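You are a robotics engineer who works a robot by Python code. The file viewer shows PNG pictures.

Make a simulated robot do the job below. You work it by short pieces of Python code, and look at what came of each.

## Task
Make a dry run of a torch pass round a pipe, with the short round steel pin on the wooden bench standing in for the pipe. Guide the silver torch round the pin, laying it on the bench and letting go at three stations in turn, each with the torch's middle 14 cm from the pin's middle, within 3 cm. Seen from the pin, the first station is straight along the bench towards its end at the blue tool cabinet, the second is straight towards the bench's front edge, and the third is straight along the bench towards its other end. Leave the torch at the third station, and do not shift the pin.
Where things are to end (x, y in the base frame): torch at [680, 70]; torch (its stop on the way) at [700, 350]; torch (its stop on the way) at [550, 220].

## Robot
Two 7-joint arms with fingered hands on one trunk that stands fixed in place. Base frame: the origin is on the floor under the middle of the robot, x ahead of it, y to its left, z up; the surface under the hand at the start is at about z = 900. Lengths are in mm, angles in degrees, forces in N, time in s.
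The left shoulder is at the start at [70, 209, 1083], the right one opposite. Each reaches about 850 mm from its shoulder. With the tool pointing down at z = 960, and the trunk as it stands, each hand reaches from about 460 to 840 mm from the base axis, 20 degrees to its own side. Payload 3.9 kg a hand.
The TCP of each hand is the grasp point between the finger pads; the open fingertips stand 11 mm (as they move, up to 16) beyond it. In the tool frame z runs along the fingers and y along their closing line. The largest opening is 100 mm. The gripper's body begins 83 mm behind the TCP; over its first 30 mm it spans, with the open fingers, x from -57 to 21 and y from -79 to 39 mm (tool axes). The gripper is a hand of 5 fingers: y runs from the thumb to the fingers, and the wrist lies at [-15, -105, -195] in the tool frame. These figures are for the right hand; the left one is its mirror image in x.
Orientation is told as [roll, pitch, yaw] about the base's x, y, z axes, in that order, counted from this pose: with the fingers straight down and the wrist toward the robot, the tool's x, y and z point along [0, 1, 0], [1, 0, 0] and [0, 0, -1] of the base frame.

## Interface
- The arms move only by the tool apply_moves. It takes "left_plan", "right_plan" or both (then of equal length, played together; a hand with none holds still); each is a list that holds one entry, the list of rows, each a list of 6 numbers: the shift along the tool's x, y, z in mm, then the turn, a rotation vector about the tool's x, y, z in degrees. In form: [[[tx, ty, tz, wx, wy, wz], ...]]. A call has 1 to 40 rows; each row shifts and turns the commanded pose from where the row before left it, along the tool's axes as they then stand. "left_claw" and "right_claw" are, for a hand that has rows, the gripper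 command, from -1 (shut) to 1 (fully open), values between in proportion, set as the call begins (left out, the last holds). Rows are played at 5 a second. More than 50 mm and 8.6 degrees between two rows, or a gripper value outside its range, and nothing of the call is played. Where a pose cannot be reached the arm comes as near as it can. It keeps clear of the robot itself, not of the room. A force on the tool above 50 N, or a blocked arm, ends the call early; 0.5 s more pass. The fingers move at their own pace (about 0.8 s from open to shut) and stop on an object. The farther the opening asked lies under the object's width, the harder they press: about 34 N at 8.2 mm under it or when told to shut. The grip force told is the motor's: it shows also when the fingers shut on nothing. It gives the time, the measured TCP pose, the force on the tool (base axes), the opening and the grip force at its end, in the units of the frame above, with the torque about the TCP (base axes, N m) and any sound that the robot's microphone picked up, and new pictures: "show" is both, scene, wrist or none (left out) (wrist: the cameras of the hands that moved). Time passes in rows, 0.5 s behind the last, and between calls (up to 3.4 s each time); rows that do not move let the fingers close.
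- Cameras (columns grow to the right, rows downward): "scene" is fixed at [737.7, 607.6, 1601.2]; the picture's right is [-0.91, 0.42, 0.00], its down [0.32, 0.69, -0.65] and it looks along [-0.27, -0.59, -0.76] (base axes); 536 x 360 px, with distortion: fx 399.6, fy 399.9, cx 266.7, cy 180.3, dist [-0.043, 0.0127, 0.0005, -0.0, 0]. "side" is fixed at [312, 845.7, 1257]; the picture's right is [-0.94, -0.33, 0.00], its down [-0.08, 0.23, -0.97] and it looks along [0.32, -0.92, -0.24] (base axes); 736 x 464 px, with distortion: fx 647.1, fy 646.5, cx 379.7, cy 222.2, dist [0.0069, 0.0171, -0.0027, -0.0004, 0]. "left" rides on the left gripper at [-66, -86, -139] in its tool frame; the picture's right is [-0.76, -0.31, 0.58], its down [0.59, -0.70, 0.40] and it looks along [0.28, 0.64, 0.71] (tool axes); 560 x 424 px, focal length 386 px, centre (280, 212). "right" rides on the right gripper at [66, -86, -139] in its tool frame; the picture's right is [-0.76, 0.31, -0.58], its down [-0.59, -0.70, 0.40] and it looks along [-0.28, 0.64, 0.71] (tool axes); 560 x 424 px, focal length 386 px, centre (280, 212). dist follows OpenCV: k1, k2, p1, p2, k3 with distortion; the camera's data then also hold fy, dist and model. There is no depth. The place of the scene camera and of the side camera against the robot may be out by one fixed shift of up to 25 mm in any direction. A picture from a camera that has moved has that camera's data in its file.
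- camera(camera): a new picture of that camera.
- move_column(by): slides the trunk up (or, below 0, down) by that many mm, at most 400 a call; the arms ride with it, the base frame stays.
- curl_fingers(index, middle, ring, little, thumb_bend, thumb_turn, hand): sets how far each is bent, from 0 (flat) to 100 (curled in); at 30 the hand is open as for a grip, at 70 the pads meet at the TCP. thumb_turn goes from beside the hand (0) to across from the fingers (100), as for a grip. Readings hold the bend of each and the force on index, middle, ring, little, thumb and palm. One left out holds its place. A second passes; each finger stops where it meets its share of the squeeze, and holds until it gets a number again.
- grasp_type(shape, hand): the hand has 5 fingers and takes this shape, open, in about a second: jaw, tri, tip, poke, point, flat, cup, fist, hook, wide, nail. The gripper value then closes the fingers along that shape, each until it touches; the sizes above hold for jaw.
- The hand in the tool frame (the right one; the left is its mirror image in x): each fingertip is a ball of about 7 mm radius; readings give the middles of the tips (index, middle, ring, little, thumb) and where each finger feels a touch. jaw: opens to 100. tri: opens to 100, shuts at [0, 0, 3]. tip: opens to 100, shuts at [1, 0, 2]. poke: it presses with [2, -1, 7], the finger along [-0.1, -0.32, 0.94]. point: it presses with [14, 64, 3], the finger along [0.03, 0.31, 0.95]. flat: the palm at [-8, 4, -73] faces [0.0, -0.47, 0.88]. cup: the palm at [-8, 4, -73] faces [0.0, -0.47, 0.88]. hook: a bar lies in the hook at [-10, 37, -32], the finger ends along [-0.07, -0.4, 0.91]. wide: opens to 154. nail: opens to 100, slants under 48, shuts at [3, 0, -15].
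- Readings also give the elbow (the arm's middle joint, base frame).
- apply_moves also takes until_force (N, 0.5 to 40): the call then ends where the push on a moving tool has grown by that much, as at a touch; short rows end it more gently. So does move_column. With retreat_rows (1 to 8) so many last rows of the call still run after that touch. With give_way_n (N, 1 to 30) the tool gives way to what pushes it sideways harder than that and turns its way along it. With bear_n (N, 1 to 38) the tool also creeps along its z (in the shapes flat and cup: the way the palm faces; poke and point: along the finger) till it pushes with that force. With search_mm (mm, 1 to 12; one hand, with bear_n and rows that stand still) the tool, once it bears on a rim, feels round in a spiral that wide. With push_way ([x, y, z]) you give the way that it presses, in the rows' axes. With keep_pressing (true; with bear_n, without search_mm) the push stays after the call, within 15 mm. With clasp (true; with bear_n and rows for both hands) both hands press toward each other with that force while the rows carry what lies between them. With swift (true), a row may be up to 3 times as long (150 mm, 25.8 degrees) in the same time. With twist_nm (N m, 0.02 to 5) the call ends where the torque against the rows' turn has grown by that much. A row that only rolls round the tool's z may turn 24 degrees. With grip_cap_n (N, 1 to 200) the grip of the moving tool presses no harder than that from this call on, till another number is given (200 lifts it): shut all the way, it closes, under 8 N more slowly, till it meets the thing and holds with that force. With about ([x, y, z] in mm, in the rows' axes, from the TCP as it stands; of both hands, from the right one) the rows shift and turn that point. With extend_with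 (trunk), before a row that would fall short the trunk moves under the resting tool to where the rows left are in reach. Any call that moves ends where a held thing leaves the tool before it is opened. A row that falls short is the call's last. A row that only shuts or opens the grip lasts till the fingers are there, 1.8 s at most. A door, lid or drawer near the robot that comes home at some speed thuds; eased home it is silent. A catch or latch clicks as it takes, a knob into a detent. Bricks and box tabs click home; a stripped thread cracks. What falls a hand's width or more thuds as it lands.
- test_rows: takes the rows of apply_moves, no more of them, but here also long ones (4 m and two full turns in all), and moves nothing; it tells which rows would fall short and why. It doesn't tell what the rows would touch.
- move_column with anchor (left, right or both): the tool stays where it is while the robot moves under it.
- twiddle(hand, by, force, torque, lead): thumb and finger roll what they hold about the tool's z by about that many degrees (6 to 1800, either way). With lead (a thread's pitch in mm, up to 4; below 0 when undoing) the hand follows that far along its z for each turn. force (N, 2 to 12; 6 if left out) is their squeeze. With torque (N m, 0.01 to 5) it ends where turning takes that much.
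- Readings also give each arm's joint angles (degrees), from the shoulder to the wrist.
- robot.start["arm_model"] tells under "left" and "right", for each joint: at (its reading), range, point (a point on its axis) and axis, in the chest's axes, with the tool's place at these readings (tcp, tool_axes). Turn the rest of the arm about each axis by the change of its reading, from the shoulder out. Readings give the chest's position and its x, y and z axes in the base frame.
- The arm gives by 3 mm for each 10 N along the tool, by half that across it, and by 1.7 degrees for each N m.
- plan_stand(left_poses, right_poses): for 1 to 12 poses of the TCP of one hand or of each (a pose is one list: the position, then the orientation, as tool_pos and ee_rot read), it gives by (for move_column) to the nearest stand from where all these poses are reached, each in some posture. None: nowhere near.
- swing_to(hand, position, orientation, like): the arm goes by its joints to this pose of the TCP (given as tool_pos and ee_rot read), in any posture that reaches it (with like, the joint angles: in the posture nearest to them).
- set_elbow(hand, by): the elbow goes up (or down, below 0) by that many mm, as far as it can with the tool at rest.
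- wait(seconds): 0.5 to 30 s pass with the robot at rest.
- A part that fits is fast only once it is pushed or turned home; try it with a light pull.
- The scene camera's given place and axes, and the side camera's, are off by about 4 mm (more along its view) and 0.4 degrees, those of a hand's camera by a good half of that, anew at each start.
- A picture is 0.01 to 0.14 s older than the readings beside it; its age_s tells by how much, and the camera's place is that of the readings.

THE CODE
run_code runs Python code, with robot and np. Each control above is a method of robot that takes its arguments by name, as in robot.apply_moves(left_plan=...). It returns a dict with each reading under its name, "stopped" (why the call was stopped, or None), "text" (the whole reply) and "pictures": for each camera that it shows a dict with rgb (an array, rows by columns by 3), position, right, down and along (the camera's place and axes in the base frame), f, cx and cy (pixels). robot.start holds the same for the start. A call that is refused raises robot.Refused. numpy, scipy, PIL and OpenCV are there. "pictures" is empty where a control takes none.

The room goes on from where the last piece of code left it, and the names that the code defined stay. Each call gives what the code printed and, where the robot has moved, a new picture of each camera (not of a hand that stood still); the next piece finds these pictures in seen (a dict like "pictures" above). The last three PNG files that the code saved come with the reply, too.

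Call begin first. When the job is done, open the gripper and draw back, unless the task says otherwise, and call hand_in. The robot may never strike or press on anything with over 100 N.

Request:
begin()

```text
The code runs in /workdir/runs/start0.
time_s: 0.0
left_tool_pos: [471.1, 369.3, 1104.8]
left_ee_rot: [-0.1, 0.0, 17.5]
left_wrist_force: [0.0, -0.5, -0.4]
left_moment: [-0.02, 0.01, 0.02]
left_opening: 99.8
left_finger_force: 0.1
left_shape: jaw
left_bend: [30.0, 30.0, 30.0, 30.0, 30.0, 98.0]
left_finger forces: [0.0, 0.1, 0.0, 0.0, 0.1, 0.1]
left_fingertips: [[-6.1, 55.2, -0.6], [10.8, 57.7, 3.8], [27.8, 57.6, 0.3], [43.1, 54.5, -21.4], [-0.3, -58.0, 3.6]]
left_joint angles: [165.2, 82.1, 48.5, 113.6, 48.5, 111.2, -172.2]
left_elbow: [106.0, 490.9, 1136.4]
right_tool_pos: [432.4, 0.3, 1184.7]
right_ee_rot: [-0.1, 0.0, 17.7]
right_wrist_force: [-0.5, -0.3, -0.1]
right_moment: [-0.01, -0.01, 0.01]
right_opening: 99.8
right_finger_force: 0.0
right_shape: jaw
right_bend: [30.0, 30.0, 30.0, 30.0, 30.0, 98.0]
right_finger forces: [0.0, 0.0, 0.0, 0.0, 0.0, 0.0]
right_fingertips: [[6.4, 54.1, 0.4], [-10.3, 56.5, 3.5], [-27.6, 56.9, 0.5], [-43.9, 53.0, -21.4], [0.2, -58.5, 3.1]]
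right_joint angles: [141.8, 35.2, 85.8, 104.7, 77.7, 98.3, -155.3]
right_elbow: [227.3, -352.9, 1281.0]
trunk travel left (down, up): [-725.0, 115.0]
chest position: [0.1, 0.1, 1082.6]
chest axes: [[1.0, 0.0, 0.0], [0.0, 1.0, 0.0], [0.0, 0.0, 1.0]]
at 0 s; pictures: scene, right, left, side
```

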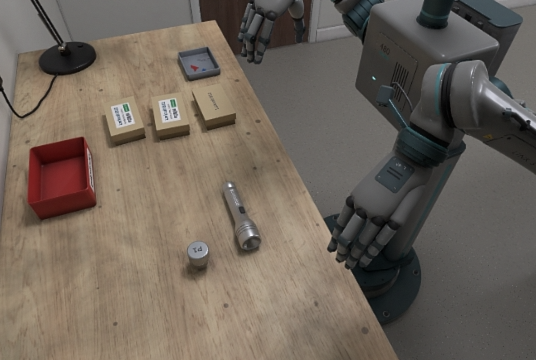

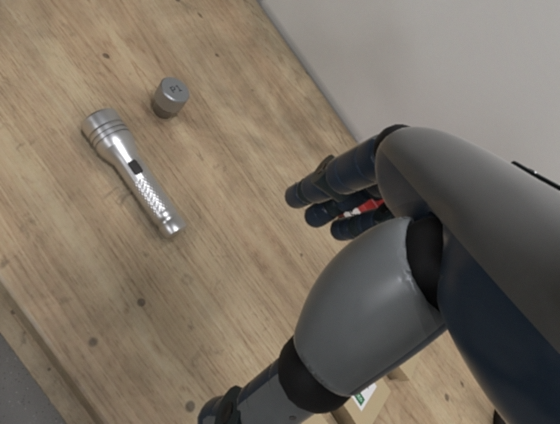

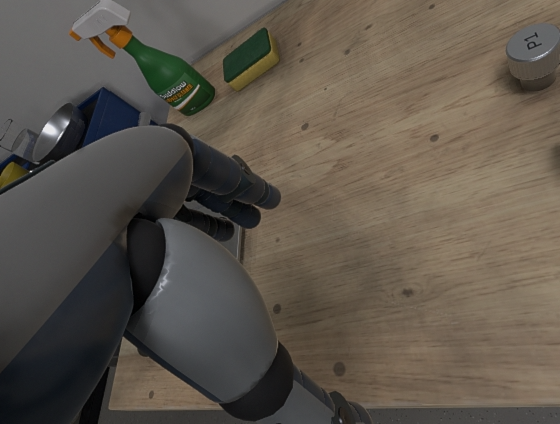

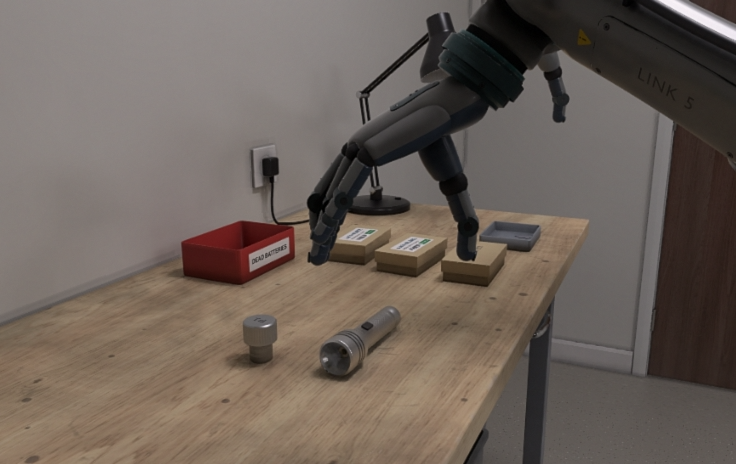

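```python
import cv2, json
from PIL import Image
S=robot.start
print(S.keys())
P=S['pictures']
for k,v in P.items():
    print(k,{a:(b if a!='rgb' else b.shape) for a,b in v.items()})
def crop(pic,x0,y0,x1,y1,s,name):
    im=Image.fromarray(pic['rgb']).crop((x0,y0,x1,y1)).resize((int((x1-x0)*s),int((y1-y0)*s)),Image.BICUBIC); im.save(name)
crop(P['scene'],160,160,300,290,7,'a.png')
crop(P['right'],60,60,220,250,5,'b.png')
crop(P['side'],220,290,420,400,5,'c.png')
print(S['arm_model'])
```

```text
dict_keys(['stopped', 'text', 'time_s', 'left_tool_pos', 'left_ee_rot', 'left_wrist_force', 'left_moment', 'left_opening', 'left_finger_force', 'left_shape', 'left_bend', 'left_finger forces', 'left_fingertips', 'left_joint angles', 'left_elbow', 'right_tool_pos', 'right_ee_rot', 'right_wrist_force', 'right_moment', 'right_opening', 'right_finger_force', 'right_shape', 'right_bend', 'right_finger forces', 'right_fingertips', 'right_joint angles', 'right_elbow', 'trunk travel left (down, up)', 'chest position', 'chest axes', 'pictures', 'arm_model'])
scene {'position': array([ 737.7,  607.6, 1601.2]), 'right': array([-0.908,  0.419,  0.   ]), 'down': array([ 0.3189,  0.6911, -0.6486]), 'along': array([-0.2718, -0.589 , -0.7611]), 'f': 399.6, 'cx': 266.7, 'cy': 180.3, 'fy': 399.9, 'dist': array([-0.043 ,  0.0127,  0.0005, -0.    ,  0.    ]), 'model': 'radial', 'age_s': 0.016, 'rgb': (360, 536, 3)}
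right {'position': array([ 329.8,   36.4, 1324. ]), 'right': array([ 0.5226, -0.629 ,  0.5755]), 'down': array([-0.4928, -0.7737, -0.3981]), 'along': array([ 0.6958, -0.0755, -0.7143]), 'f': 386.1, 'cx': 280.0, 'cy': 212.0, 'age_s': 0.034, 'rgb': (424, 560, 3)}
left {'position': array([ 409.4,  280.8, 1243.4]), 'right': array([-0.0603, -0.8143, -0.5773]), 'down': array([-0.8481,  0.3468, -0.4006]), 'along': array([ 0.5265,  0.4655, -0.7115]), 'f': 386.1, 'cx': 280.0, 'cy': 212.0, 'age_s': 0.036, 'rgb': (424, 560, 3)}
side {'position': array([ 312. ,  845.7, 1257. ]), 'right': array([-0.9446, -0.3281,  0.    ]), 'down': array([-0.0786,  0.2262, -0.9709]), 'along': array([ 0.3186, -0.9172, -0.2394]), 'f': 647.1, 'cx': 379.7, 'cy': 222.2, 'fy': 646.5, 'dist': array([ 0.0069,  0.0171, -0.0027, -0.0004,  0.    ]), 'model': 'radial', 'age_s': 0.035, 'rgb': (464, 736, 3)}
{'left': {'at': [165.25, 82.12, 48.5, 113.58, 48.45, 111.16, -172.21], 'range': [[-66.0, 170.0], [-23.0, 147.0], [-147.0, 147.0], [2.0, 144.0], [-164.0, 164.0], [-164.0, 164.0], [-172.0, 172.0]], 'point': [[70.0, 139.5, 0.0], [70.0, 208.7, 0.0], [73.0, 294.3, 11.5], [104.7, 491.1, 54.5], [195.9, 463.9, 113.1], [366.9, 351.6, 216.2], [398.5, 361.6, 172.2]], 'axis': [[0.0, -1.0, 0.0], [-0.967, 0.0, 0.2546], [-0.0349, -0.9905, -0.1326], [0.5571, 0.0909, -0.8254], [-0.7464, 0.4904, -0.4498], [-0.4575, 0.7548, 0.4701], [-0.5736, -0.1824, 0.7986]], 'slides': [False, False, False, False, False, False, False], 'tcp': [471.7, 369.2, 21.2], 'tool_axes': [[-0.3029, 0.953, 0.0001], [0.953, 0.3029, 0.0001], [0.0001, 0.0001, -1.0]]}, 'right': {'at': [141.78, 35.23, 85.82, 104.73, 77.7, 98.3, -155.27], 'range': [[-66.0, 170.0], [-23.0, 147.0], [-147.0, 147.0], [2.0, 144.0], [-164.0, 164.0], [-164.0, 164.0], [-172.0, 172.0]],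 'point': [[70.0, -139.5, 0.0], [70.0, -208.8, 0.0], [113.7, -258.6, 55.5], [227.9, -350.8, 197.0], [274.7, -260.4, 243.3], [336.8, -46.3, 296.1], [368.4, -36.3, 252.1]], 'axis': [[0.0, -1.0, 0.0], [0.7856, 0.0, -0.6187], [0.5054, -0.5768, 0.6418], [-0.7575, 0.0596, 0.6501], [0.2711, 0.9346, 0.2303], [-0.2271, 0.7532, -0.6173], [0.5735, 0.1823, -0.7987]], 'slides': [False, False, False, False, False, False, False], 'tcp': [432.5, -0.2, 101.1], 'tool_axes': [[-0.3028, 0.9531, 0.0002], [0.9531, 0.3028, -0.0001], [-0.0001, 0.0001, -1.0]]}}
at 0 s; pictures: a.png, b.png, c.png
```

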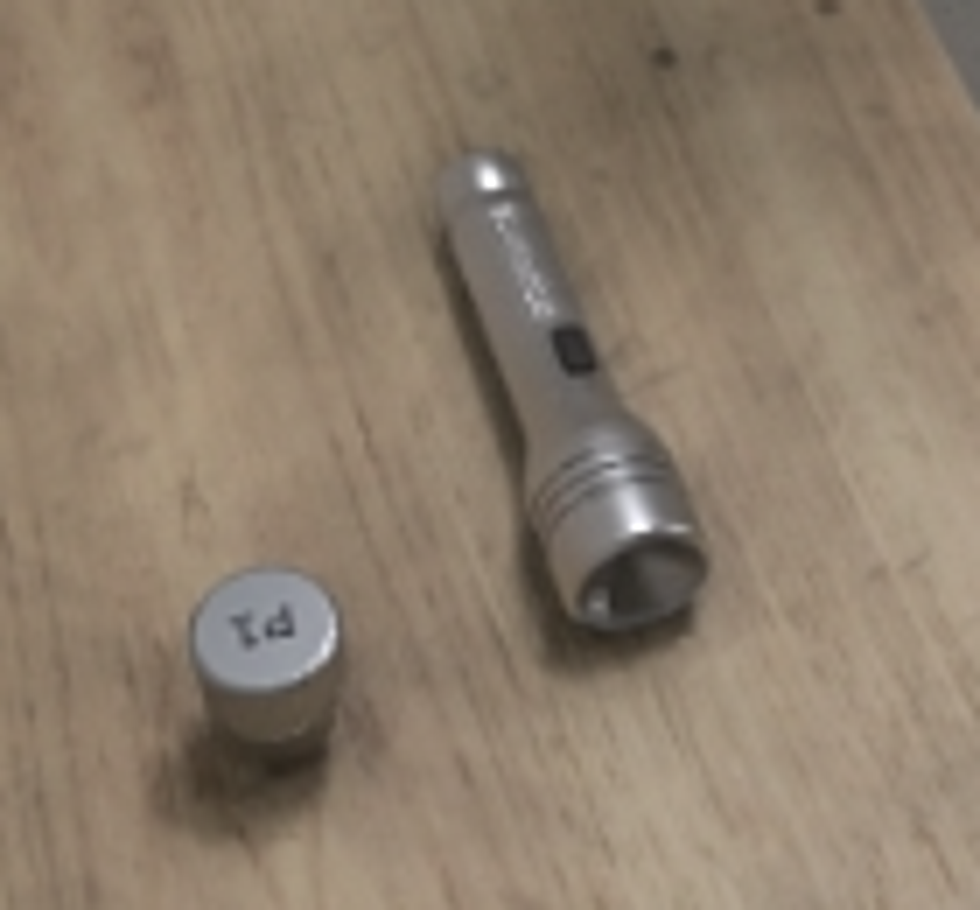

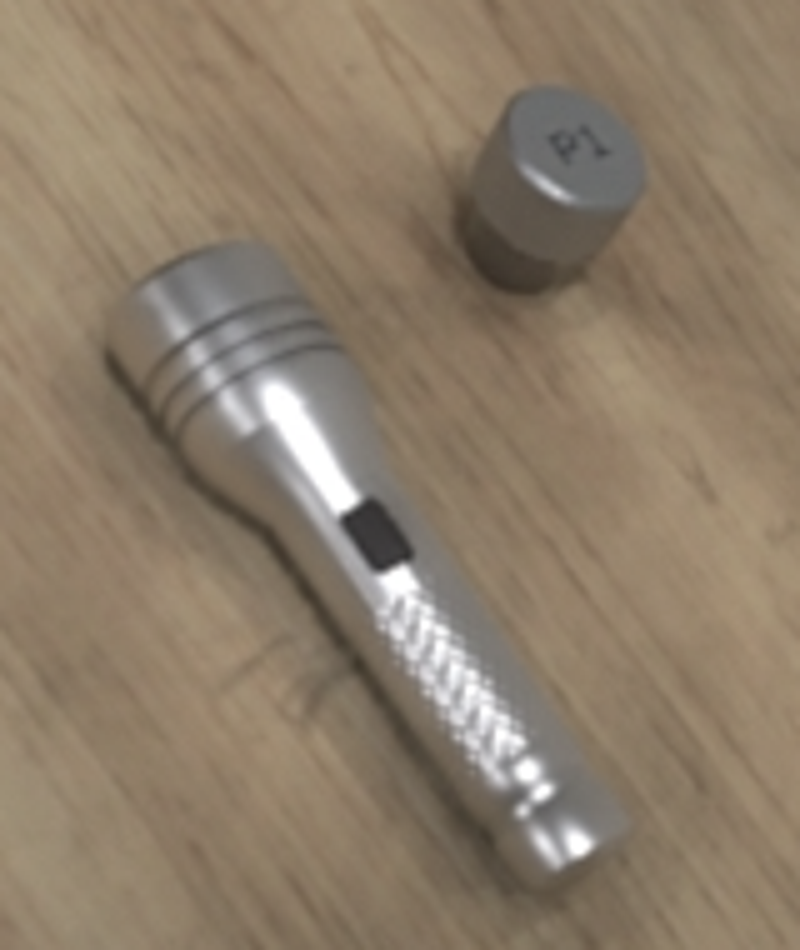

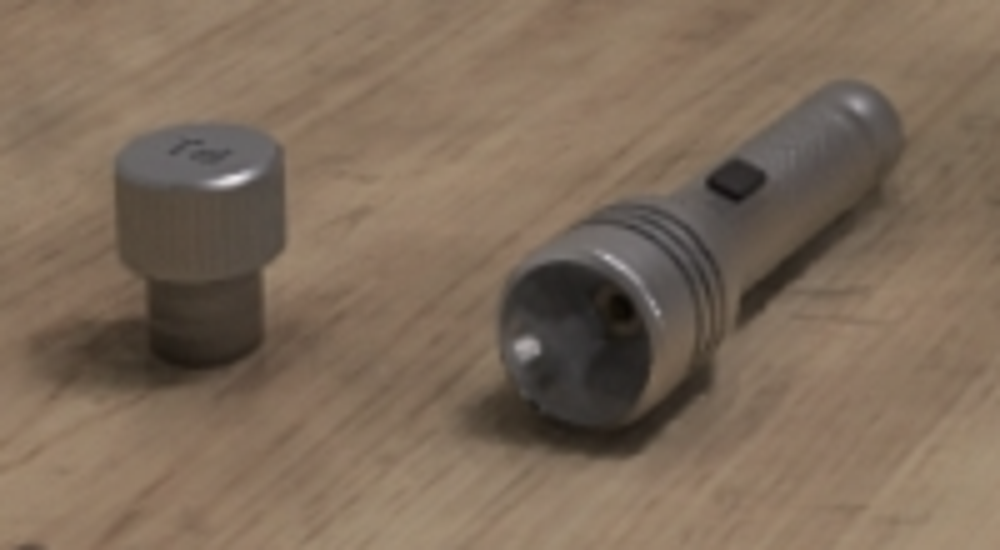

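```python
def ray(p,u,v):
    fx=p['f'];fy=p.get('fy',fx)
    if 'dist' in p:
        K=np.array([[fx,0,p['cx']],[0,fy,p['cy']],[0,0,1.]])
        x,y=cv2.undistortPoints(np.array([[[u,v]]],float),K,np.array(p['dist'],float))[0,0]
    else: x=(u-p['cx'])/fx;y=(v-p['cy'])/fy
    d=np.array(p['along'])+x*np.array(p['right'])+y*np.array(p['down'])
    return np.array(p['position'],float),d/np.linalg.norm(d)
def onz(p,u,v,z):
    o,d=ray(p,u,v);return o+d*(z-o[2])/d[2]
def tri(obs):
    A=np.zeros((3,3));b=np.zeros(3);R=[ray(*o) for o in obs]
    for o,d in R:
        M=np.eye(3)-np.outer(d,d);A+=M;b+=M@o
    X=np.linalg.solve(A,b)
    return X.round(1),[round(float(np.linalg.norm(np.cross(X-o,d))),1) for o,d in R]
def proj(p,X):
    X=np.array(X,float)-p['position'];c=np.array([X@p['right'],X@p['down'],X@p['along']])
    fx=p['f'];fy=p.get('fy',fx)
    K=np.array([[fx,0,p['cx']],[0,fy,p['cy']],[0,0,1.]])
    return cv2.projectPoints(c[None],np.zeros(3),np.zeros(3),K,np.array(p.get('dist',np.zeros(5)),float))[0][0,0]
pin=[(P['scene'],160+265/7,160+628/7),(P['right'],60+577/5,60+147/5),(P['side'],220+200/5,290+155/5),(P['left'],533,41)]
print('pin',tri(pin),tri([pin[1],pin[3]]),tri([pin[0],pin[2]]))
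btn=[(P['scene'],160+574/7,160+348/7),(P['right'],60+377/5,60+534/5),(P['side'],220+737/5,290+177/5)]
print('btn',tri(btn),tri([btn[0],btn[2]]))
print('lens',tri([(P['scene'],160+641/7,160+582/7),(P['side'],220+577/5,290+343/5)]))
for z in (915,920):
  print('right: head',onz(P['right'],60+180/5,60+290/5,z),'tail',onz(P['right'],60+578/5,60+860/5,z))
  print('scene: head',onz(P['scene'],160+641/7,160+582/7,z),'tail',onz(P['scene'],160+478/7,160+175/7,z))
for uv in [(215,22),(330,250),(388,358),(18,52),(0,200)]: print('edge',onz(P['scene'],*uv,900))
for uv in [(110,409),(555,406),(250,58),(243,240),(195,100)]: print('left',onz(P['left'],*uv,900))
for uv in [(95,205),(35,215),(90,160),(145,138),(190,132),(236,120),(110,142)]: print('scene',onz(P['scene'],*uv,900))
```

```text
pin (array([688.8, 206.8, 951.5]), [4.8, 2.4, 3.9, 3.6]) (array([689.5, 208.8, 947.3]), [0.1, 0.1]) (array([691.4, 202.9, 951.6]), [2.9, 2.9])
btn (array([575.4, 144.3, 938.2]), [4.7, 2.4, 3.8]) (array([576.5, 140.6, 936.2]), [3.8, 3.8])
lens (array([588. , 215.4, 923.6]), [3.4, 3.4])
right: head [589.76082871 225.67198304 915.        ] tail [572.73968908  61.43118265 915.        ]
scene: head [588.84473561 213.12384606 915.        ] tail [576.37131746  53.1106702  915.        ]
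right: head [586.58282347 223.35814462 920.        ] tail [569.76976623  61.12517797 920.        ]
scene: head [589.9293703  215.99819868 920.        ] tail [577.54683977  57.15095969 920.        ]
edge [ 345.93805992 -675.70098258  900.        ]
edge [448.79630119 285.39236104 900.        ]
edge [466.35293398 507.72245561 900.        ]
edge [ 993.04140158 -773.5241112   900.        ]
edge [1056.46272689 -133.89496499  900.        ]
left [471.84268701 800.26714195 900.        ]
left [424.29171141 296.30201782 900.        ]
left [998.46206795 545.32909684 900.        ]
left [645.32686397 565.79417735 900.        ]
left [985.73571814 679.91792273 900.        ]
scene [861.24089829 -28.91683898 900.        ]
scene [986.18836117 -56.37824031 900.        ]
scene [ 850.10433734 -173.9617917   900.        ]
scene [ 709.41346304 -193.38654378  900.        ]
scene [ 598.26666323 -166.25934914  900.        ]
scene [ 473.24956541 -159.62490304  900.        ]
scene [ 793.85924781 -216.721253    900.        ]
at 0 s; pictures: none, as the robot has not moved
```

```python
from scipy.spatial.transform import Rotation as Rot
R0=np.array([[0,1,0],[1,0,0],[0,0,-1.]]).T
def Rof(rpy): return Rot.from_euler('xyz',rpy,degrees=True).as_matrix()@R0
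last=dict(S)
def rows_between(p0,R_0,p1,R_1,step=30,astep=5,nmin=1):
    p0=np.array(p0,float);p1=np.array(p1,float)
    rv=Rot.from_matrix(R_0.T@R_1).as_rotvec()
    n=int(max(nmin,np.ceil(np.linalg.norm(p1-p0)/step),np.ceil(np.degrees(np.linalg.norm(rv))/astep)))
    rows=[];Rc=R_0.copy()
    for i in range(n):
        rows.append([float(a) for a in list(Rc.T@((p1-p0)/n))+list(np.degrees(rv)/n)])
        Rc=Rc@Rot.from_rotvec(rv/n).as_matrix()
    return rows
def path_rows(hand,wps,step=30,astep=5):
    p=np.array(last[hand+'_tool_pos']);R=Rof(last[hand+'_ee_rot']);rows=[]
    for q,o in wps:
        R1=Rof(o);rows+=rows_between(p,R,q,R1,step,astep);p=np.array(q,float);R=R1
    return rows
def rep(r,hand='left'):
    global last
    last.update(r)
    print('t',r.get('time_s'),'stopped',r['stopped'])
    for k in ('tool_pos','ee_rot','wrist_force','moment','opening','finger_force','finger forces','joint angles','elbow'):
        print('  ',k,r.get(hand+'_'+k))
    ex=[l for l in r['text'].split('\n') if not l.startswith(('left_','right_','time_s','chest','trunk'))]
    print('  ',ex)
def go(hand,wps,step=30,astep=5,claw=None,**kw):
    rows=path_rows(hand,wps,step,astep)
    a={hand+'_plan':[rows]}
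    if claw is not None:a[hand+'_claw']=claw
    r=robot.apply_moves(**a,**kw);rep(r,hand);return r
O=[0,0,-6]
wps=[([578,130,1040],O),([578,130,915],O),([578,130,1000],O),([702,336,1000],O),([702,336,915],O),([702,336,1000],O),([549,211,1000],O),([549,211,915],O),([549,211,1000],O),([675,58,1000],O),([675,58,915],O)]
rows=path_rows('left',wps,200,30)
print(robot.test_rows(left_plan=[rows])['text'])
print(robot.plan_stand(left_poses=[list(q)+list(o) for q,o in wps])['text'])
```

```text
left hand would fall short: row 6, 7, 8, 9 (row 6: joint 7 at its end (1 is at the shoulder); short by 79.0 mm and 0.0 degrees; another posture of the arm reaches the last pose; with extend_with the robot looks for a place from which the rows are in reach)
left fingertips at the last pose, as now bent (base frame): [[730.0, 47.0, 914.0], [734.0, 64.0, 910.0], [737.0, 81.0, 914.0], [734.0, 96.0, 935.0], [619.0, 65.0, 911.0]]
by: 100.0
at 0 s; pictures: scene, side
```

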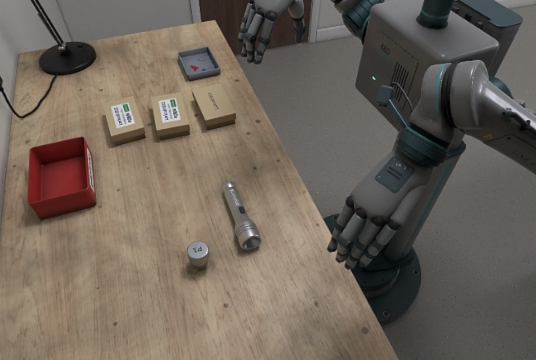

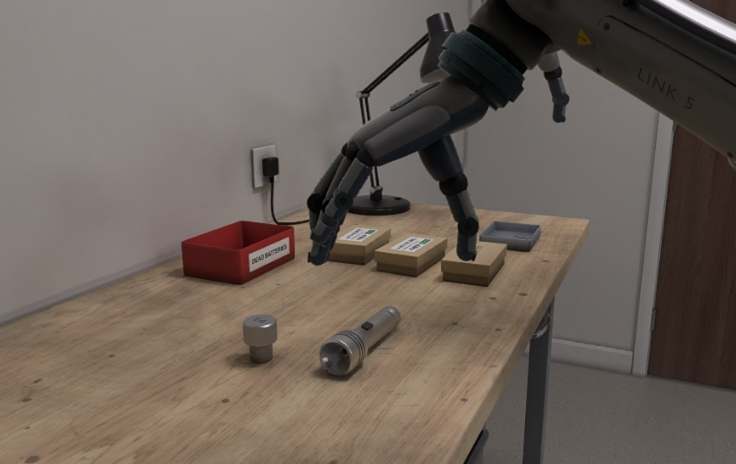

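```python
from scipy.optimize import least_squares
AM=S['arm_model']['left']
def fk(q,chest=(0,0,1082.6)):
    T=np.eye(4);pts=[]
    for i in range(7):
        a=np.array(AM['axis'][i]);a/=np.linalg.norm(a);p=np.array(AM['point'][i])
        pts.append(T[:3,:3]@p+T[:3,3]+chest)
        Ti=np.eye(4);Ti[:3,:3]=Rot.from_rotvec(a*np.radians(q[i]-AM['at'][i])).as_matrix();Ti[:3,3]=p-Ti[:3,:3]@p
        T=T@Ti
    return T[:3,:3]@AM['tcp']+T[:3,3]+chest, T[:3,:3]@np.array(AM['tool_axes']).T,pts
lo,hi=np.array(AM['range']).T
def ik(p,o,q0,chest=(0,0,1082.6),w=0.02):
    R=Rof(o)
    def f(q):
        a,b,_=fk(q,chest);return np.r_[a-p,300*Rot.from_matrix(b.T@R).as_rotvec(),w*(q-q0)]
    s=least_squares(f,np.clip(q0,lo+1.01,hi-1.01),bounds=(lo+1,hi-1));return s.x,np.linalg.norm(s.fun[:6])
q0=np.array(AM['at'])
for dz in (0,100):
 for p,ys in [([578,130,915],[-6]),([702,336,915],[-6,5,15,25]),([549,211,915],[-6,10]),([675,58,915],[-6,-20])]:
  for y in ys:
    q,e=ik(np.array(p),[0,0,y],q0,(0,0,1082.6+dz));print(dz,p,y,q.round(0),round(e,1),fk(q,(0,0,1082.6+dz))[2][3].round(0))
for y1 in (5,15,25):
    O1=[0,0,y1]
    wps=[([578,130,1040],O),([578,130,915],O),([578,130,1000],O),([702,336,1000],O1),([702,336,915],O1),([702,336,1000],O1),([549,211,1000],O),([549,211,915],O),([549,211,1000],O),([675,58,1000],O),([675,58,915],O)]
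    print(y1,robot.test_rows(left_plan=[path_rows('left',wps,200,40)])['text'])
```

```text
0 [578, 130, 915] -6 [ 118.   49.   63.  110.   54.   67. -137.] 0.0 [ 260.  411. 1167.]
0 [702, 336, 915] -6 [ 122.   48.   44.   76.   90.   44. -171.] 22.8 [ 258.  409. 1173.]
0 [702, 336, 915] 5 [ 110.   50.   63.   71.   73.   58. -166.] 0.0 [ 267.  414. 1140.]
0 [702, 336, 915] 15 [ 111.   49.   61.   73.   65.   63. -153.] 0.0 [ 271.  408. 1145.]
0 [702, 336, 915] 25 [ 111.   46.   61.   73.   59.   68. -142.] 0.0 [ 278.  400. 1148.]
0 [549, 211, 915] -6 [ 127.   65.   53.  117.   56.   64. -146.] 0.0 [ 195.  459. 1156.]
0 [549, 211, 915] 10 [ 126.   61.   55.  118.   46.   76. -129.] 0.0 [ 211.  448. 1164.]
0 [675, 58, 915] -6 [ 107.   27.   70.   80.   60.   66. -144.] 0.0 [ 330.  316. 1151.]
0 [675, 58, 915] -20 [ 105.   30.   72.   79.   69.   59. -162.] 0.0 [ 327.  328. 1143.]
100 [578, 130, 915] -6 [ 105.   48.   61.  109.   41.   60. -126.] 0.0 [ 278.  406. 1224.]
100 [702, 336, 915] -6 [ 107.   47.   49.   70.   90.   36. -171.] 10.6 [ 278.  406. 1225.]
100 [702, 336, 915] 5 [  99.   49.   62.   70.   70.   46. -158.] 0.0 [ 278.  410. 1202.]
100 [702, 336, 915] 15 [ 100.   48.   61.   71.   61.   52. -143.] 0.0 [ 283.  404. 1206.]
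100 [702, 336, 915] 25 [ 100.   45.   60.   71.   54.   58. -132.] 0.0 [ 290.  396. 1208.]
100 [549, 211, 915] -6 [ 113.   63.   51.  116.   43.   54. -132.] 0.0 [ 215.  456. 1225.]
100 [549, 211, 915] 10 [ 112.   59.   53.  117.   34.   68. -117.] 0.0 [ 232.  444. 1229.]
100 [675, 58, 915] -6 [  97.   26.   68.   79.   51.   58. -135.] 0.0 [ 340.  312. 1203.]
100 [675, 58, 915] -20 [  96.   29.   70.   77.   63.   49. -154.] 0.0 [ 336.  323. 1198.]
5 left hand would fall short: row 6 (row 6: joint 7 at its end (1 is at the shoulder); short by 8.0 mm and 0.0 degrees; another posture of the arm reaches the last pose; with extend_with the robot looks for a place from which the rows are in reach)
left fingertips at the last pose, as now bent (base frame): [[730.0, 47.0, 914.0], [734.0, 64.0, 910.0], [737.0, 81.0, 914.0], [734.0, 96.0, 935.0], [619.0, 65.0, 911.0]]
15 every row is in reach
left fingertips at the last pose, as now bent (base frame): [[730.0, 47.0, 914.0], [734.0, 64.0, 910.0], [737.0, 81.0, 914.0], [734.0, 96.0, 935.0], [619.0, 65.0, 911.0]]
25 every row is in reach
left fingertips at the last pose, as now bent (base frame): [[730.0, 47.0, 914.0], [734.0, 64.0, 910.0], [737.0, 81.0, 914.0], [734.0, 96.0, 935.0], [619.0, 65.0, 911.0]]
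at 0 s; pictures: scene, side
```

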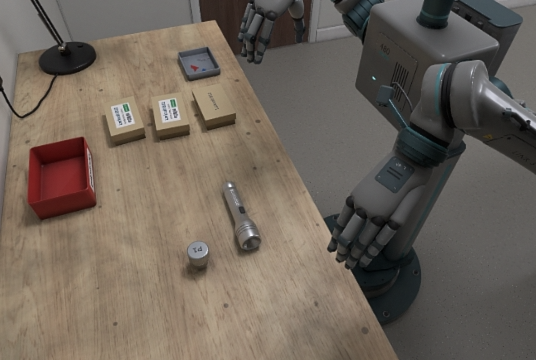

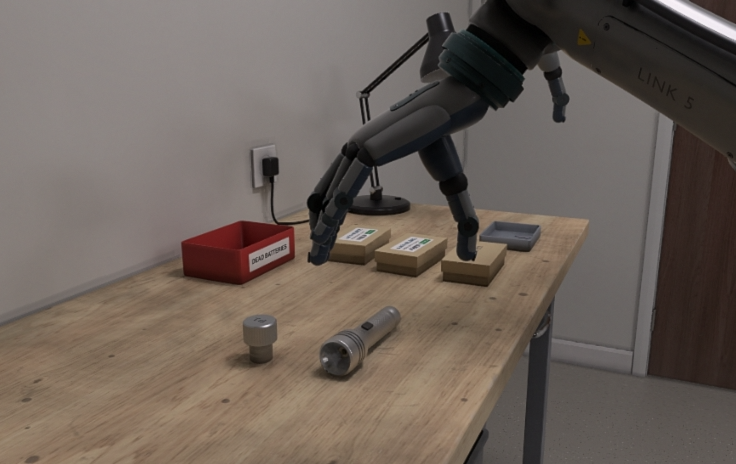

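```python
rows=path_rows('right',[([420,-110,1185],[0,0,17.7])])
print(robot.test_rows(right_plan=[rows])['text'])
r=go('right',[([420,-110,1185],[0,0,17.7])])
r=go('left',[([540,190,1060],[0,0,-6])],step=25)
```

```text
every row is in reach
right fingertips at the last pose, as now bent (base frame): [[471.0, -88.0, 1185.0], [478.0, -104.0, 1181.0], [483.0, -120.0, 1184.0], [484.0, -135.0, 1205.0], [365.0, -128.0, 1182.0]]
t 1.3 stopped None
   tool_pos [419.1, -111.0, 1185.3]
   ee_rot [0.0, -0.1, 17.8]
   wrist_force [-0.2, 0.5, -0.1]
   moment [-0.02, -0.01, 0.03]
   opening 99.8
   finger_force 0.0
   finger forces [0.0, 0.0, 0.0, 0.0, 0.0, 0.0]
   joint angles [146.0, 55.1, 82.7, 113.7, 78.0, 102.4, -167.8]
   elbow [177.8, -428.4, 1237.6]
   ["right joints allow a turn about the tool's z of: [140.0, 0.0]"]
t 3.5 stopped None
   tool_pos [539.9, 191.2, 1060.0]
   ee_rot [-0.2, -0.1, -5.9]
   wrist_force [-0.4, 0.2, -0.1]
   moment [-0.03, -0.04, 0.02]
   opening 99.8
   finger_force 0.1
   finger forces [0.1, 0.0, 0.0, 0.0, 0.0, 0.0]
   joint angles [138.4, 59.4, 63.2, 110.8, 68.5, 82.1, -158.9]
   elbow [192.4, 443.4, 1201.6]
   ["left joints allow a turn about the tool's z of: [10.0, -150.0]"]
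at 3 s; pictures: scene, right, left, side
```

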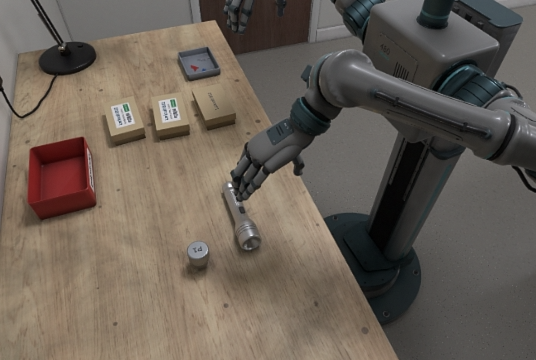

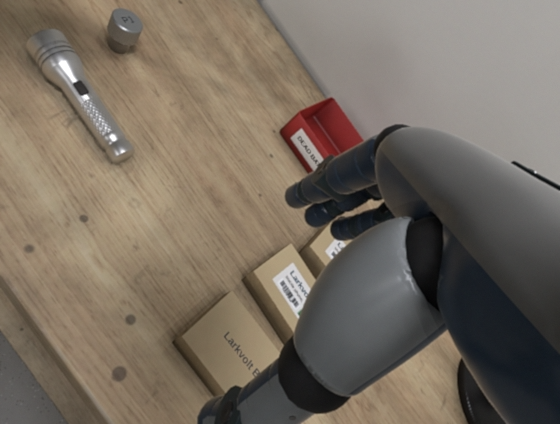

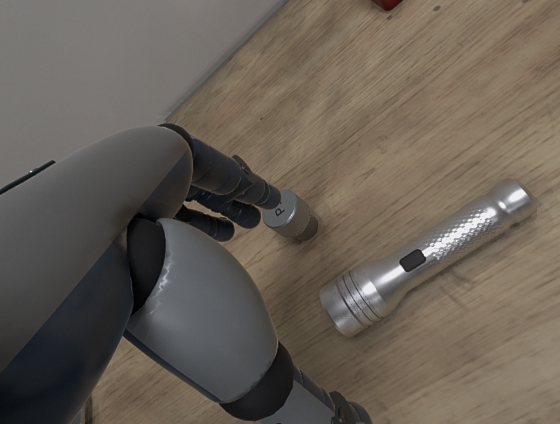

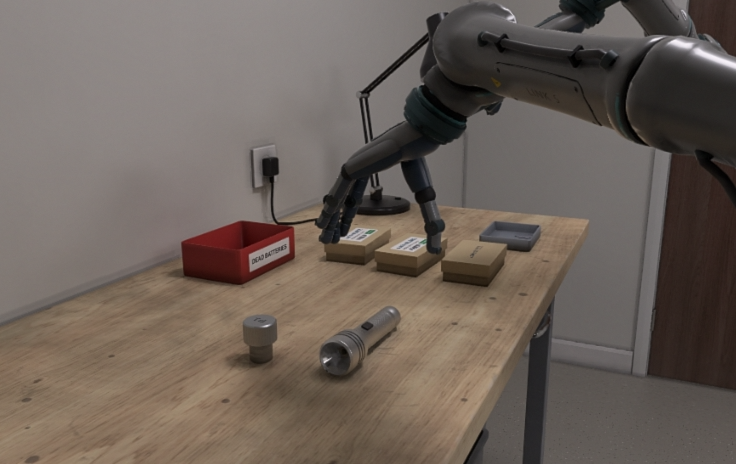

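```python
P1=dict(seen)
crop(P1['left'],310,160,550,350,4,'a.png')
crop(P1['right'],10,0,170,180,5,'b.png')
print({k:v for k,v in P1['left'].items() if k!='rgb'})
# orthophoto
def ortho(p,z,x0=440,x1=900,y0=-100,y1=480,s=1.0):
    xs=np.arange(x1,x0,-1/s);ys=np.arange(y1,y0,-1/s)
    X,Y=np.meshgrid(xs,ys,indexing='ij');W=np.stack([X,Y,np.full_like(X,z)],-1).reshape(-1,3)-p['position']
    c=np.stack([W@p['right'],W@p['down'],W@p['along']],-1)
    fx=p['f'];fy=p.get('fy',fx);K=np.array([[fx,0,p['cx']],[0,fy,p['cy']],[0,0,1.]])
    uv=cv2.projectPoints(c,np.zeros(3),np.zeros(3),K,np.array(p.get('dist',np.zeros(5)),float))[0].reshape(X.shape+(2,)).astype(np.float32)
    return cv2.remap(p['rgb'],uv[...,0],uv[...,1],cv2.INTER_CUBIC)
Image.fromarray(np.hstack([ortho(P['right'],900),ortho(P1['left'],900),ortho(P['scene'],900)])).save('c.png')
def hp(im):
    g=cv2.cvtColor(im,cv2.COLOR_RGB2GRAY).astype(np.float32);return cv2.GaussianBlur(g,(0,0),1)-cv2.GaussianBlur(g,(0,0),6)
for z in (890,895,900,905,910):
    a=hp(ortho(P['right'],z,640,790,20,150));out=[]
    for pp in (P1['left'],P1['right'],P['scene']):
        b=hp(ortho(pp,z,620,810,0,170))
        m=cv2.matchTemplate(b,a,cv2.TM_CCOEFF_NORMED);_,mx,_,loc=cv2.minMaxLoc(m);out.append((round(mx,2),'dx',20-loc[1],'dy',20-loc[0]))
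    print(z,out)
```

```text
{'position': array([ 448.7,  134.9, 1200.2]), 'right': array([-0.3832, -0.7232, -0.5746]), 'down': array([-0.6381,  0.6571, -0.4015]), 'along': array([ 0.6678,  0.2128, -0.7132]), 'f': 386.1, 'cx': 280.0, 'cy': 212.0, 'age_s': 0.034}
890 [(0.89, 'dx', 0, 'dy', -3), (0.95, 'dx', 1, 'dy', 2), (0.9, 'dx', -2, 'dy', -17)]
895 [(0.9, 'dx', 0, 'dy', -1), (0.94, 'dx', 1, 'dy', 1), (0.88, 'dx', 3, 'dy', -13)]
900 [(0.92, 'dx', 0, 'dy', 0), (0.95, 'dx', 0, 'dy', -1), (0.85, 'dx', 8, 'dy', -8)]
905 [(0.91, 'dx', 0, 'dy', 1), (0.95, 'dx', 0, 'dy', -2), (0.81, 'dx', 13, 'dy', -4)]
910 [(0.9, 'dx', 0, 'dy', 2), (0.96, 'dx', 0, 'dy', -3), (0.77, 'dx', 18, 'dy', 1)]
at 3 s; pictures: a.png, b.png, c.png
```

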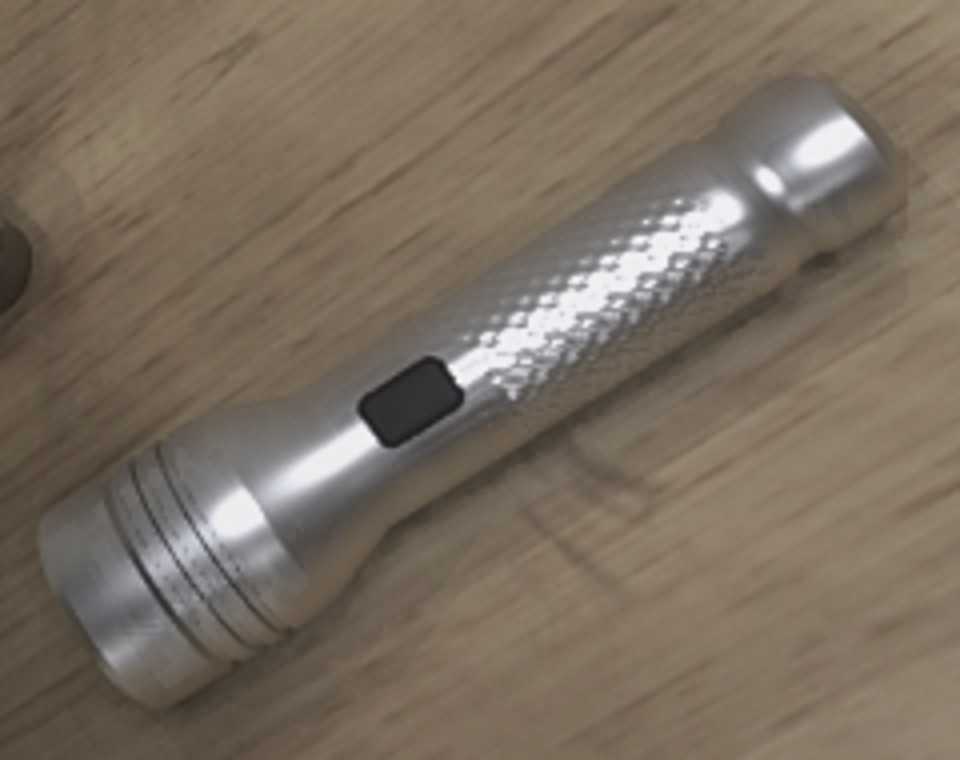

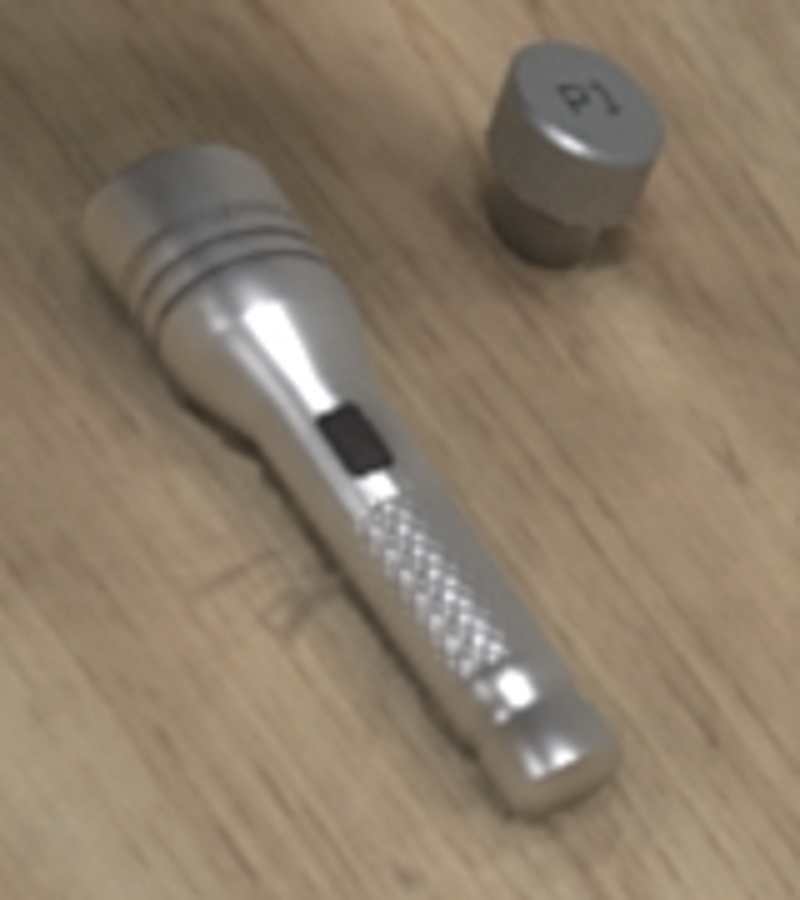

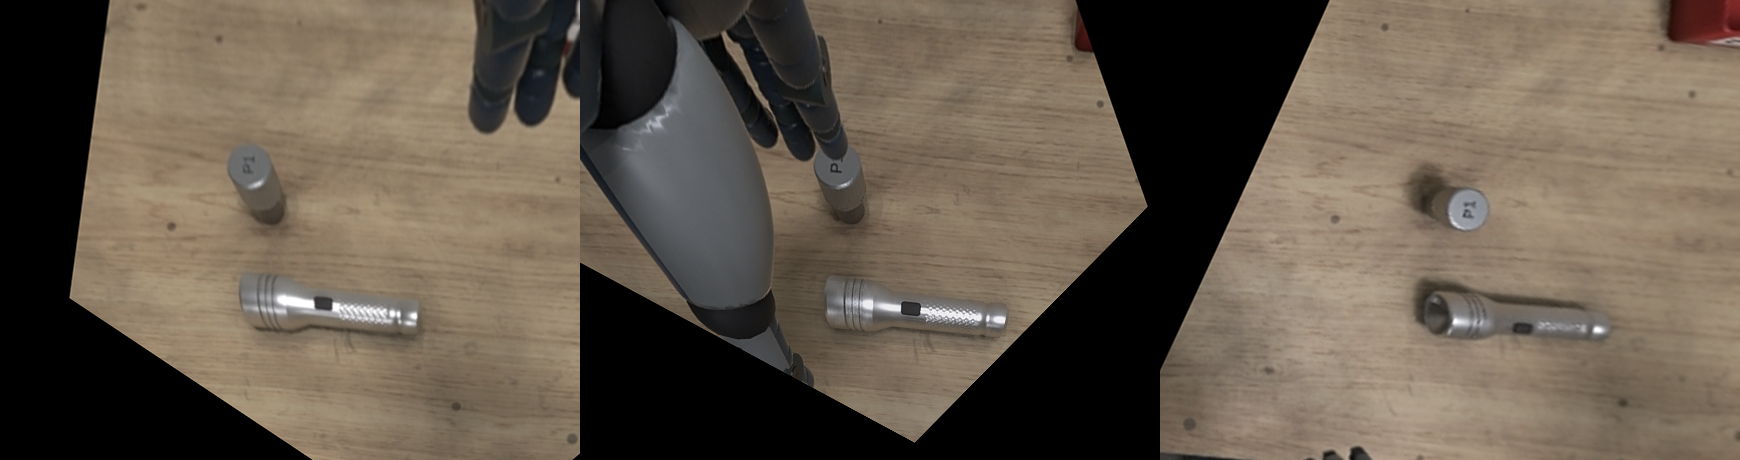

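```python
def cp(ox,oy,s,pts): return [(ox+(x+.5)/s-.5,oy+(y+.5)/s-.5) for x,y in pts]
obs={'head':[(P1['left'],cp(310,160,4,[(60,503),(150,445),(180,700),(285,635)])),(P1['right'],cp(10,0,5,[(88,245),(140,325),(260,170),(320,250)])),(P['right'],cp(60,60,5,[(112,350),(165,425),(285,265),(340,345)]))],
'body':[(P1['left'],cp(310,160,4,[(380,338),(470,282),(650,165),(400,520),(560,420),(780,285)])),(P1['right'],cp(10,0,5,[(275,465),(440,700),(400,420),(545,655)])),(P['right'],cp(60,60,5,[(275,535),(470,790),(410,505),(565,735)]))]}
def res(x):
    a=np.array([x[0],220,x[1]]);b=np.array([x[2],60,x[3]]);u=(b-a)/np.linalg.norm(b-a);o=[]
    for k,rr in(('head',x[4]),('body',x[5])):
        for p,pts in obs[k]:
            for uv in pts:
                c,d=ray(p,*uv);n=np.cross(d,u);n/=np.linalg.norm(n);o.append(abs((c-a)@n)-rr)
    o+= [ (x[1]-900-x[4]-0.5)*0.5,(x[3]-900-x[5])*0.3]
    return o
s=least_squares(res,[585,922,570,915,22,15]);print(s.x.round(1),np.round(s.fun,1))
print('btn',tri([(P1['left'],310+410/4,160+402/4),(P1['right'],10+355/5,440/5),btn[1]]))
print('pin',tri([(P1['right'],10+585/5,100/5),pin[1],pin[3]]))
def draw_torch(p,mid,yaw,name,box,sc,L=166,rh=23,rb=15,zh=923,zt=915,ret=False):
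    u=np.array([-np.sin(np.radians(yaw)),np.cos(np.radians(yaw)),0]);a=np.r_[mid[:2],zh]+u*L/2;b=np.r_[mid[:2],zt]-u*L/2
    ax=(b-a)/np.linalg.norm(b-a);e1=np.cross(ax,[0,0,1.]);e1/=np.linalg.norm(e1);e2=np.cross(ax,e1)
    x0,y0,x1,y1=box
    im=np.array(Image.fromarray(p['rgb']).crop(box).resize((int((x1-x0)*sc),int((y1-y0)*sc)),Image.BICUBIC))
    for s_,rr in [(0,rh),(35,rh),(58,rb),(L/2,rb),(L,rb)]:
        pts=[(proj(p,a+ax*s_+rr*(np.cos(t)*e1+np.sin(t)*e2))-[x0,y0]+.5)*sc for t in np.linspace(0,2*np.pi,40)]
        cv2.polylines(im,[np.int32(pts)],True,(255,0,0) if s_!=L/2 else (0,255,0),1,cv2.LINE_AA)
    if ret: return im
    Image.fromarray(im).save(name)
x=s.x;mid0=np.array([(x[0]+x[2])/2,141]);yaw0=-np.degrees(np.arctan2(x[0]-x[2],160));print(mid0,yaw0)
draw_torch(P1['left'],mid0,yaw0,'a.png',(310,160,550,350),4,rh=x[4],rb=x[5],zh=x[1],zt=x[3])
draw_torch(P1['right'],mid0,yaw0,'b.png',(10,0,170,180),5,rh=x[4],rb=x[5],zh=x[1],zt=x[3])
```

```text
[586.5 922.4 572.5 915.1  21.6  14.1] [ 0.6  0.3  0.2  0.  -0.6 -0.1 -0.9  0.2  0.2 -0.1 -0.1  0.   0.7  0.3
  0.2  0.8  0.7  0.9  0.2 -0.6  0.9 -1.9  1.  -2.7 -0.  -0.4  0.2  0.3]
btn (array([577.2, 147.8, 931.4]), [0.8, 0.4, 0.5])
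pin (array([688.7, 208.9, 947.9]), [0.4, 0.5, 0.1])
[579.51099455 141.        ] -4.99173579462471
at 3 s; pictures: a.png, b.png
```

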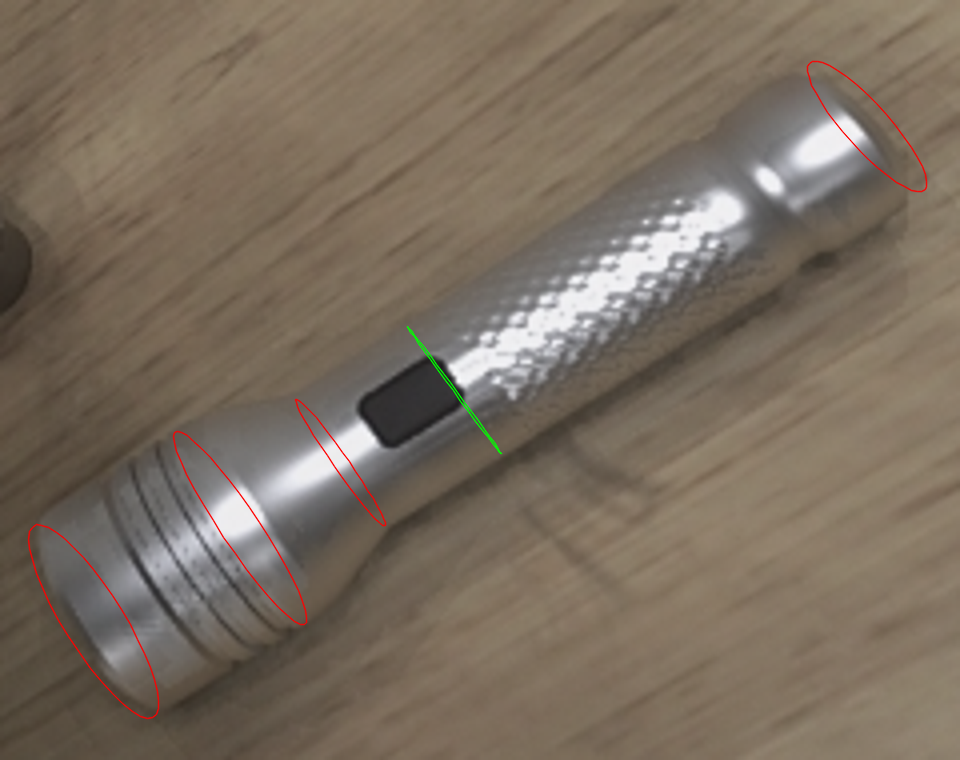

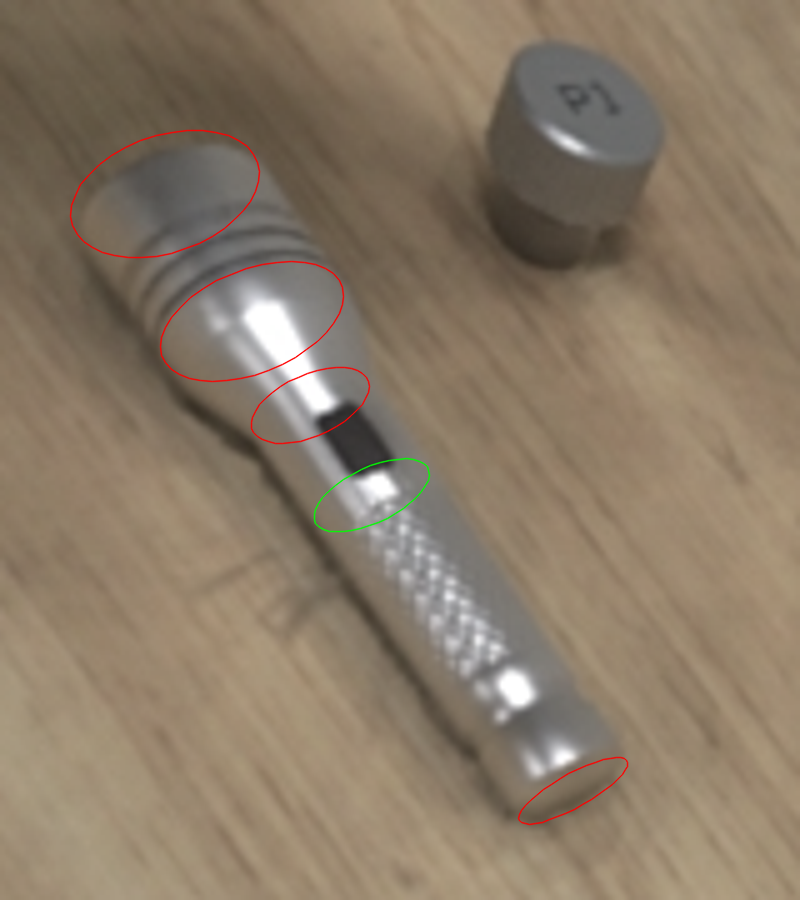

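```python
r=robot.grasp_type(shape='tri',hand='left');rep(r);print(r['left_fingertips'])
Z=[[0,0,0,0,0,0]]*3
for c in (-0.42,0.2):
    r=robot.apply_moves(left_plan=[Z],left_claw=c);last.update(r);print(c,r['left_opening'],r['left_fingertips'],r['left_bend'])
O=[0,0,-5]
r=go('left',[([579.8,144,1040],O),([579.8,144,975],O)],step=20)
```

```text
t 4.4 stopped None
   tool_pos [540.6, 190.1, 1060.7]
   ee_rot [-0.1, -0.1, -5.9]
   wrist_force [0.2, 0.4, -0.5]
   moment [-0.02, 0.01, -0.02]
   opening 99.8
   finger_force 0.1
   finger forces [0.1, 0.1, 0.0, 0.0, 0.0, 0.0]
   joint angles [138.3, 59.3, 63.1, 110.7, 68.5, 82.1, -159.0]
   elbow [192.4, 443.4, 1201.6]
   []
[[-7.3, 54.8, 0.0], [9.2, 56.6, 3.8], [23.7, -15.8, -36.0], [34.4, -13.9, -42.6], [-0.3, -58.0, 3.6]]
-0.42 28.3 [[-7.8, 21.2, 3.5], [8.7, 20.2, 3.6], [23.6, -17.4, -40.9], [33.1, -16.4, -47.8], [0.0, -21.9, 2.8]] [59.0, 58.0, 93.0, 96.0, 59.0, 100.0]
0.2 58.5 [[-9.3, 36.7, 3.7], [9.0, 37.4, 4.4], [23.6, -17.4, -40.9], [34.2, -16.4, -48.2], [0.5, -38.1, 3.0]] [46.0, 46.0, 93.0, 96.0, 47.0, 100.0]
t 9.7 stopped None
   tool_pos [581.0, 143.6, 973.1]
   ee_rot [0.0, 0.2, -4.8]
   wrist_force [-0.1, 0.3, -0.4]
   moment [0.04, 0.02, 0.0]
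   opening 58.5
   finger_force 0.0
   finger forces [0.1, 0.1, 0.1, 0.0, 0.0, 0.1]
   joint angles [126.7, 49.5, 60.8, 107.7, 62.7, 70.2, -143.6]
   elbow [245.2, 410.7, 1195.6]
   ["left joints allow a turn about the tool's z of: [20.0, -150.0]"]
at 10 s; pictures: scene, left, side
```

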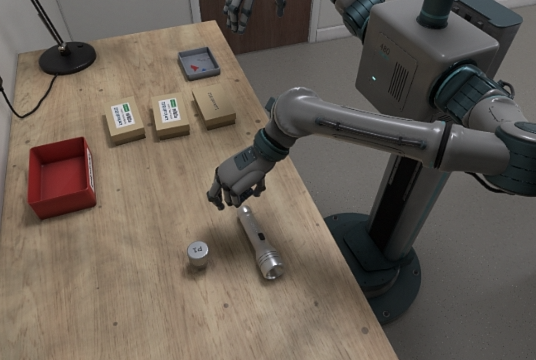

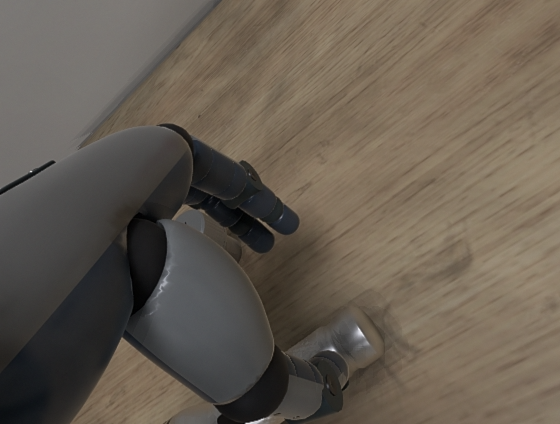

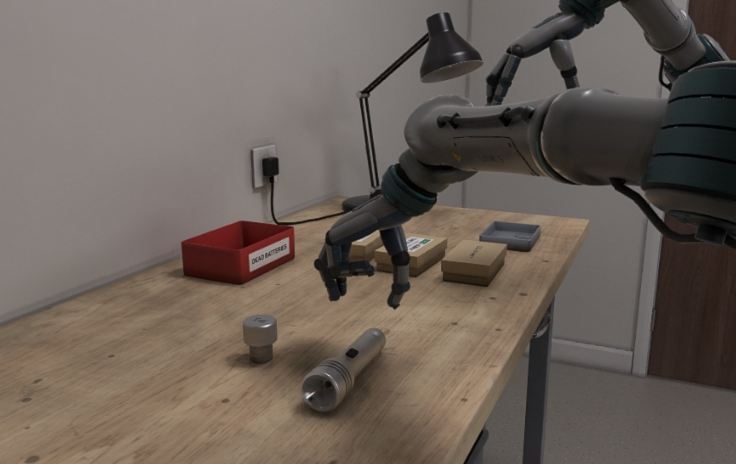

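```python
P2=dict(seen)
r=go('left',[([579.8,144,1050],O),([530,265,1060],O)],step=25)
r=robot.wait(seconds=2);last.update(r)
def cams(names=('scene','side','left','right')):
    out={}
    for n in names: out.update(robot.camera(camera=n)['pictures'])
    return out
P3=cams()
Image.fromarray(np.hstack([ortho(P3['right'],918),ortho(P3['left'],918),ortho(P3['scene'],918),ortho(P2['scene'],918)])).save('c.png')
```

```text
t 12.6 stopped None
   tool_pos [530.3, 264.9, 1060.1]
   ee_rot [0.2, -0.1, -5.1]
   wrist_force [-0.5, -0.3, -0.5]
   moment [0.0, 0.03, -0.03]
   opening 58.7
   finger_force 0.1
   finger forces [0.1, 0.0, 0.0, 0.0, 0.0, 0.0]
   joint angles [144.5, 70.4, 57.5, 111.7, 67.3, 84.4, -169.6]
   elbow [154.9, 472.0, 1173.6]
   ["left joints allow a turn about the tool's z of: [0.0, -170.0]"]
at 15 s; pictures: scene, left, side
```

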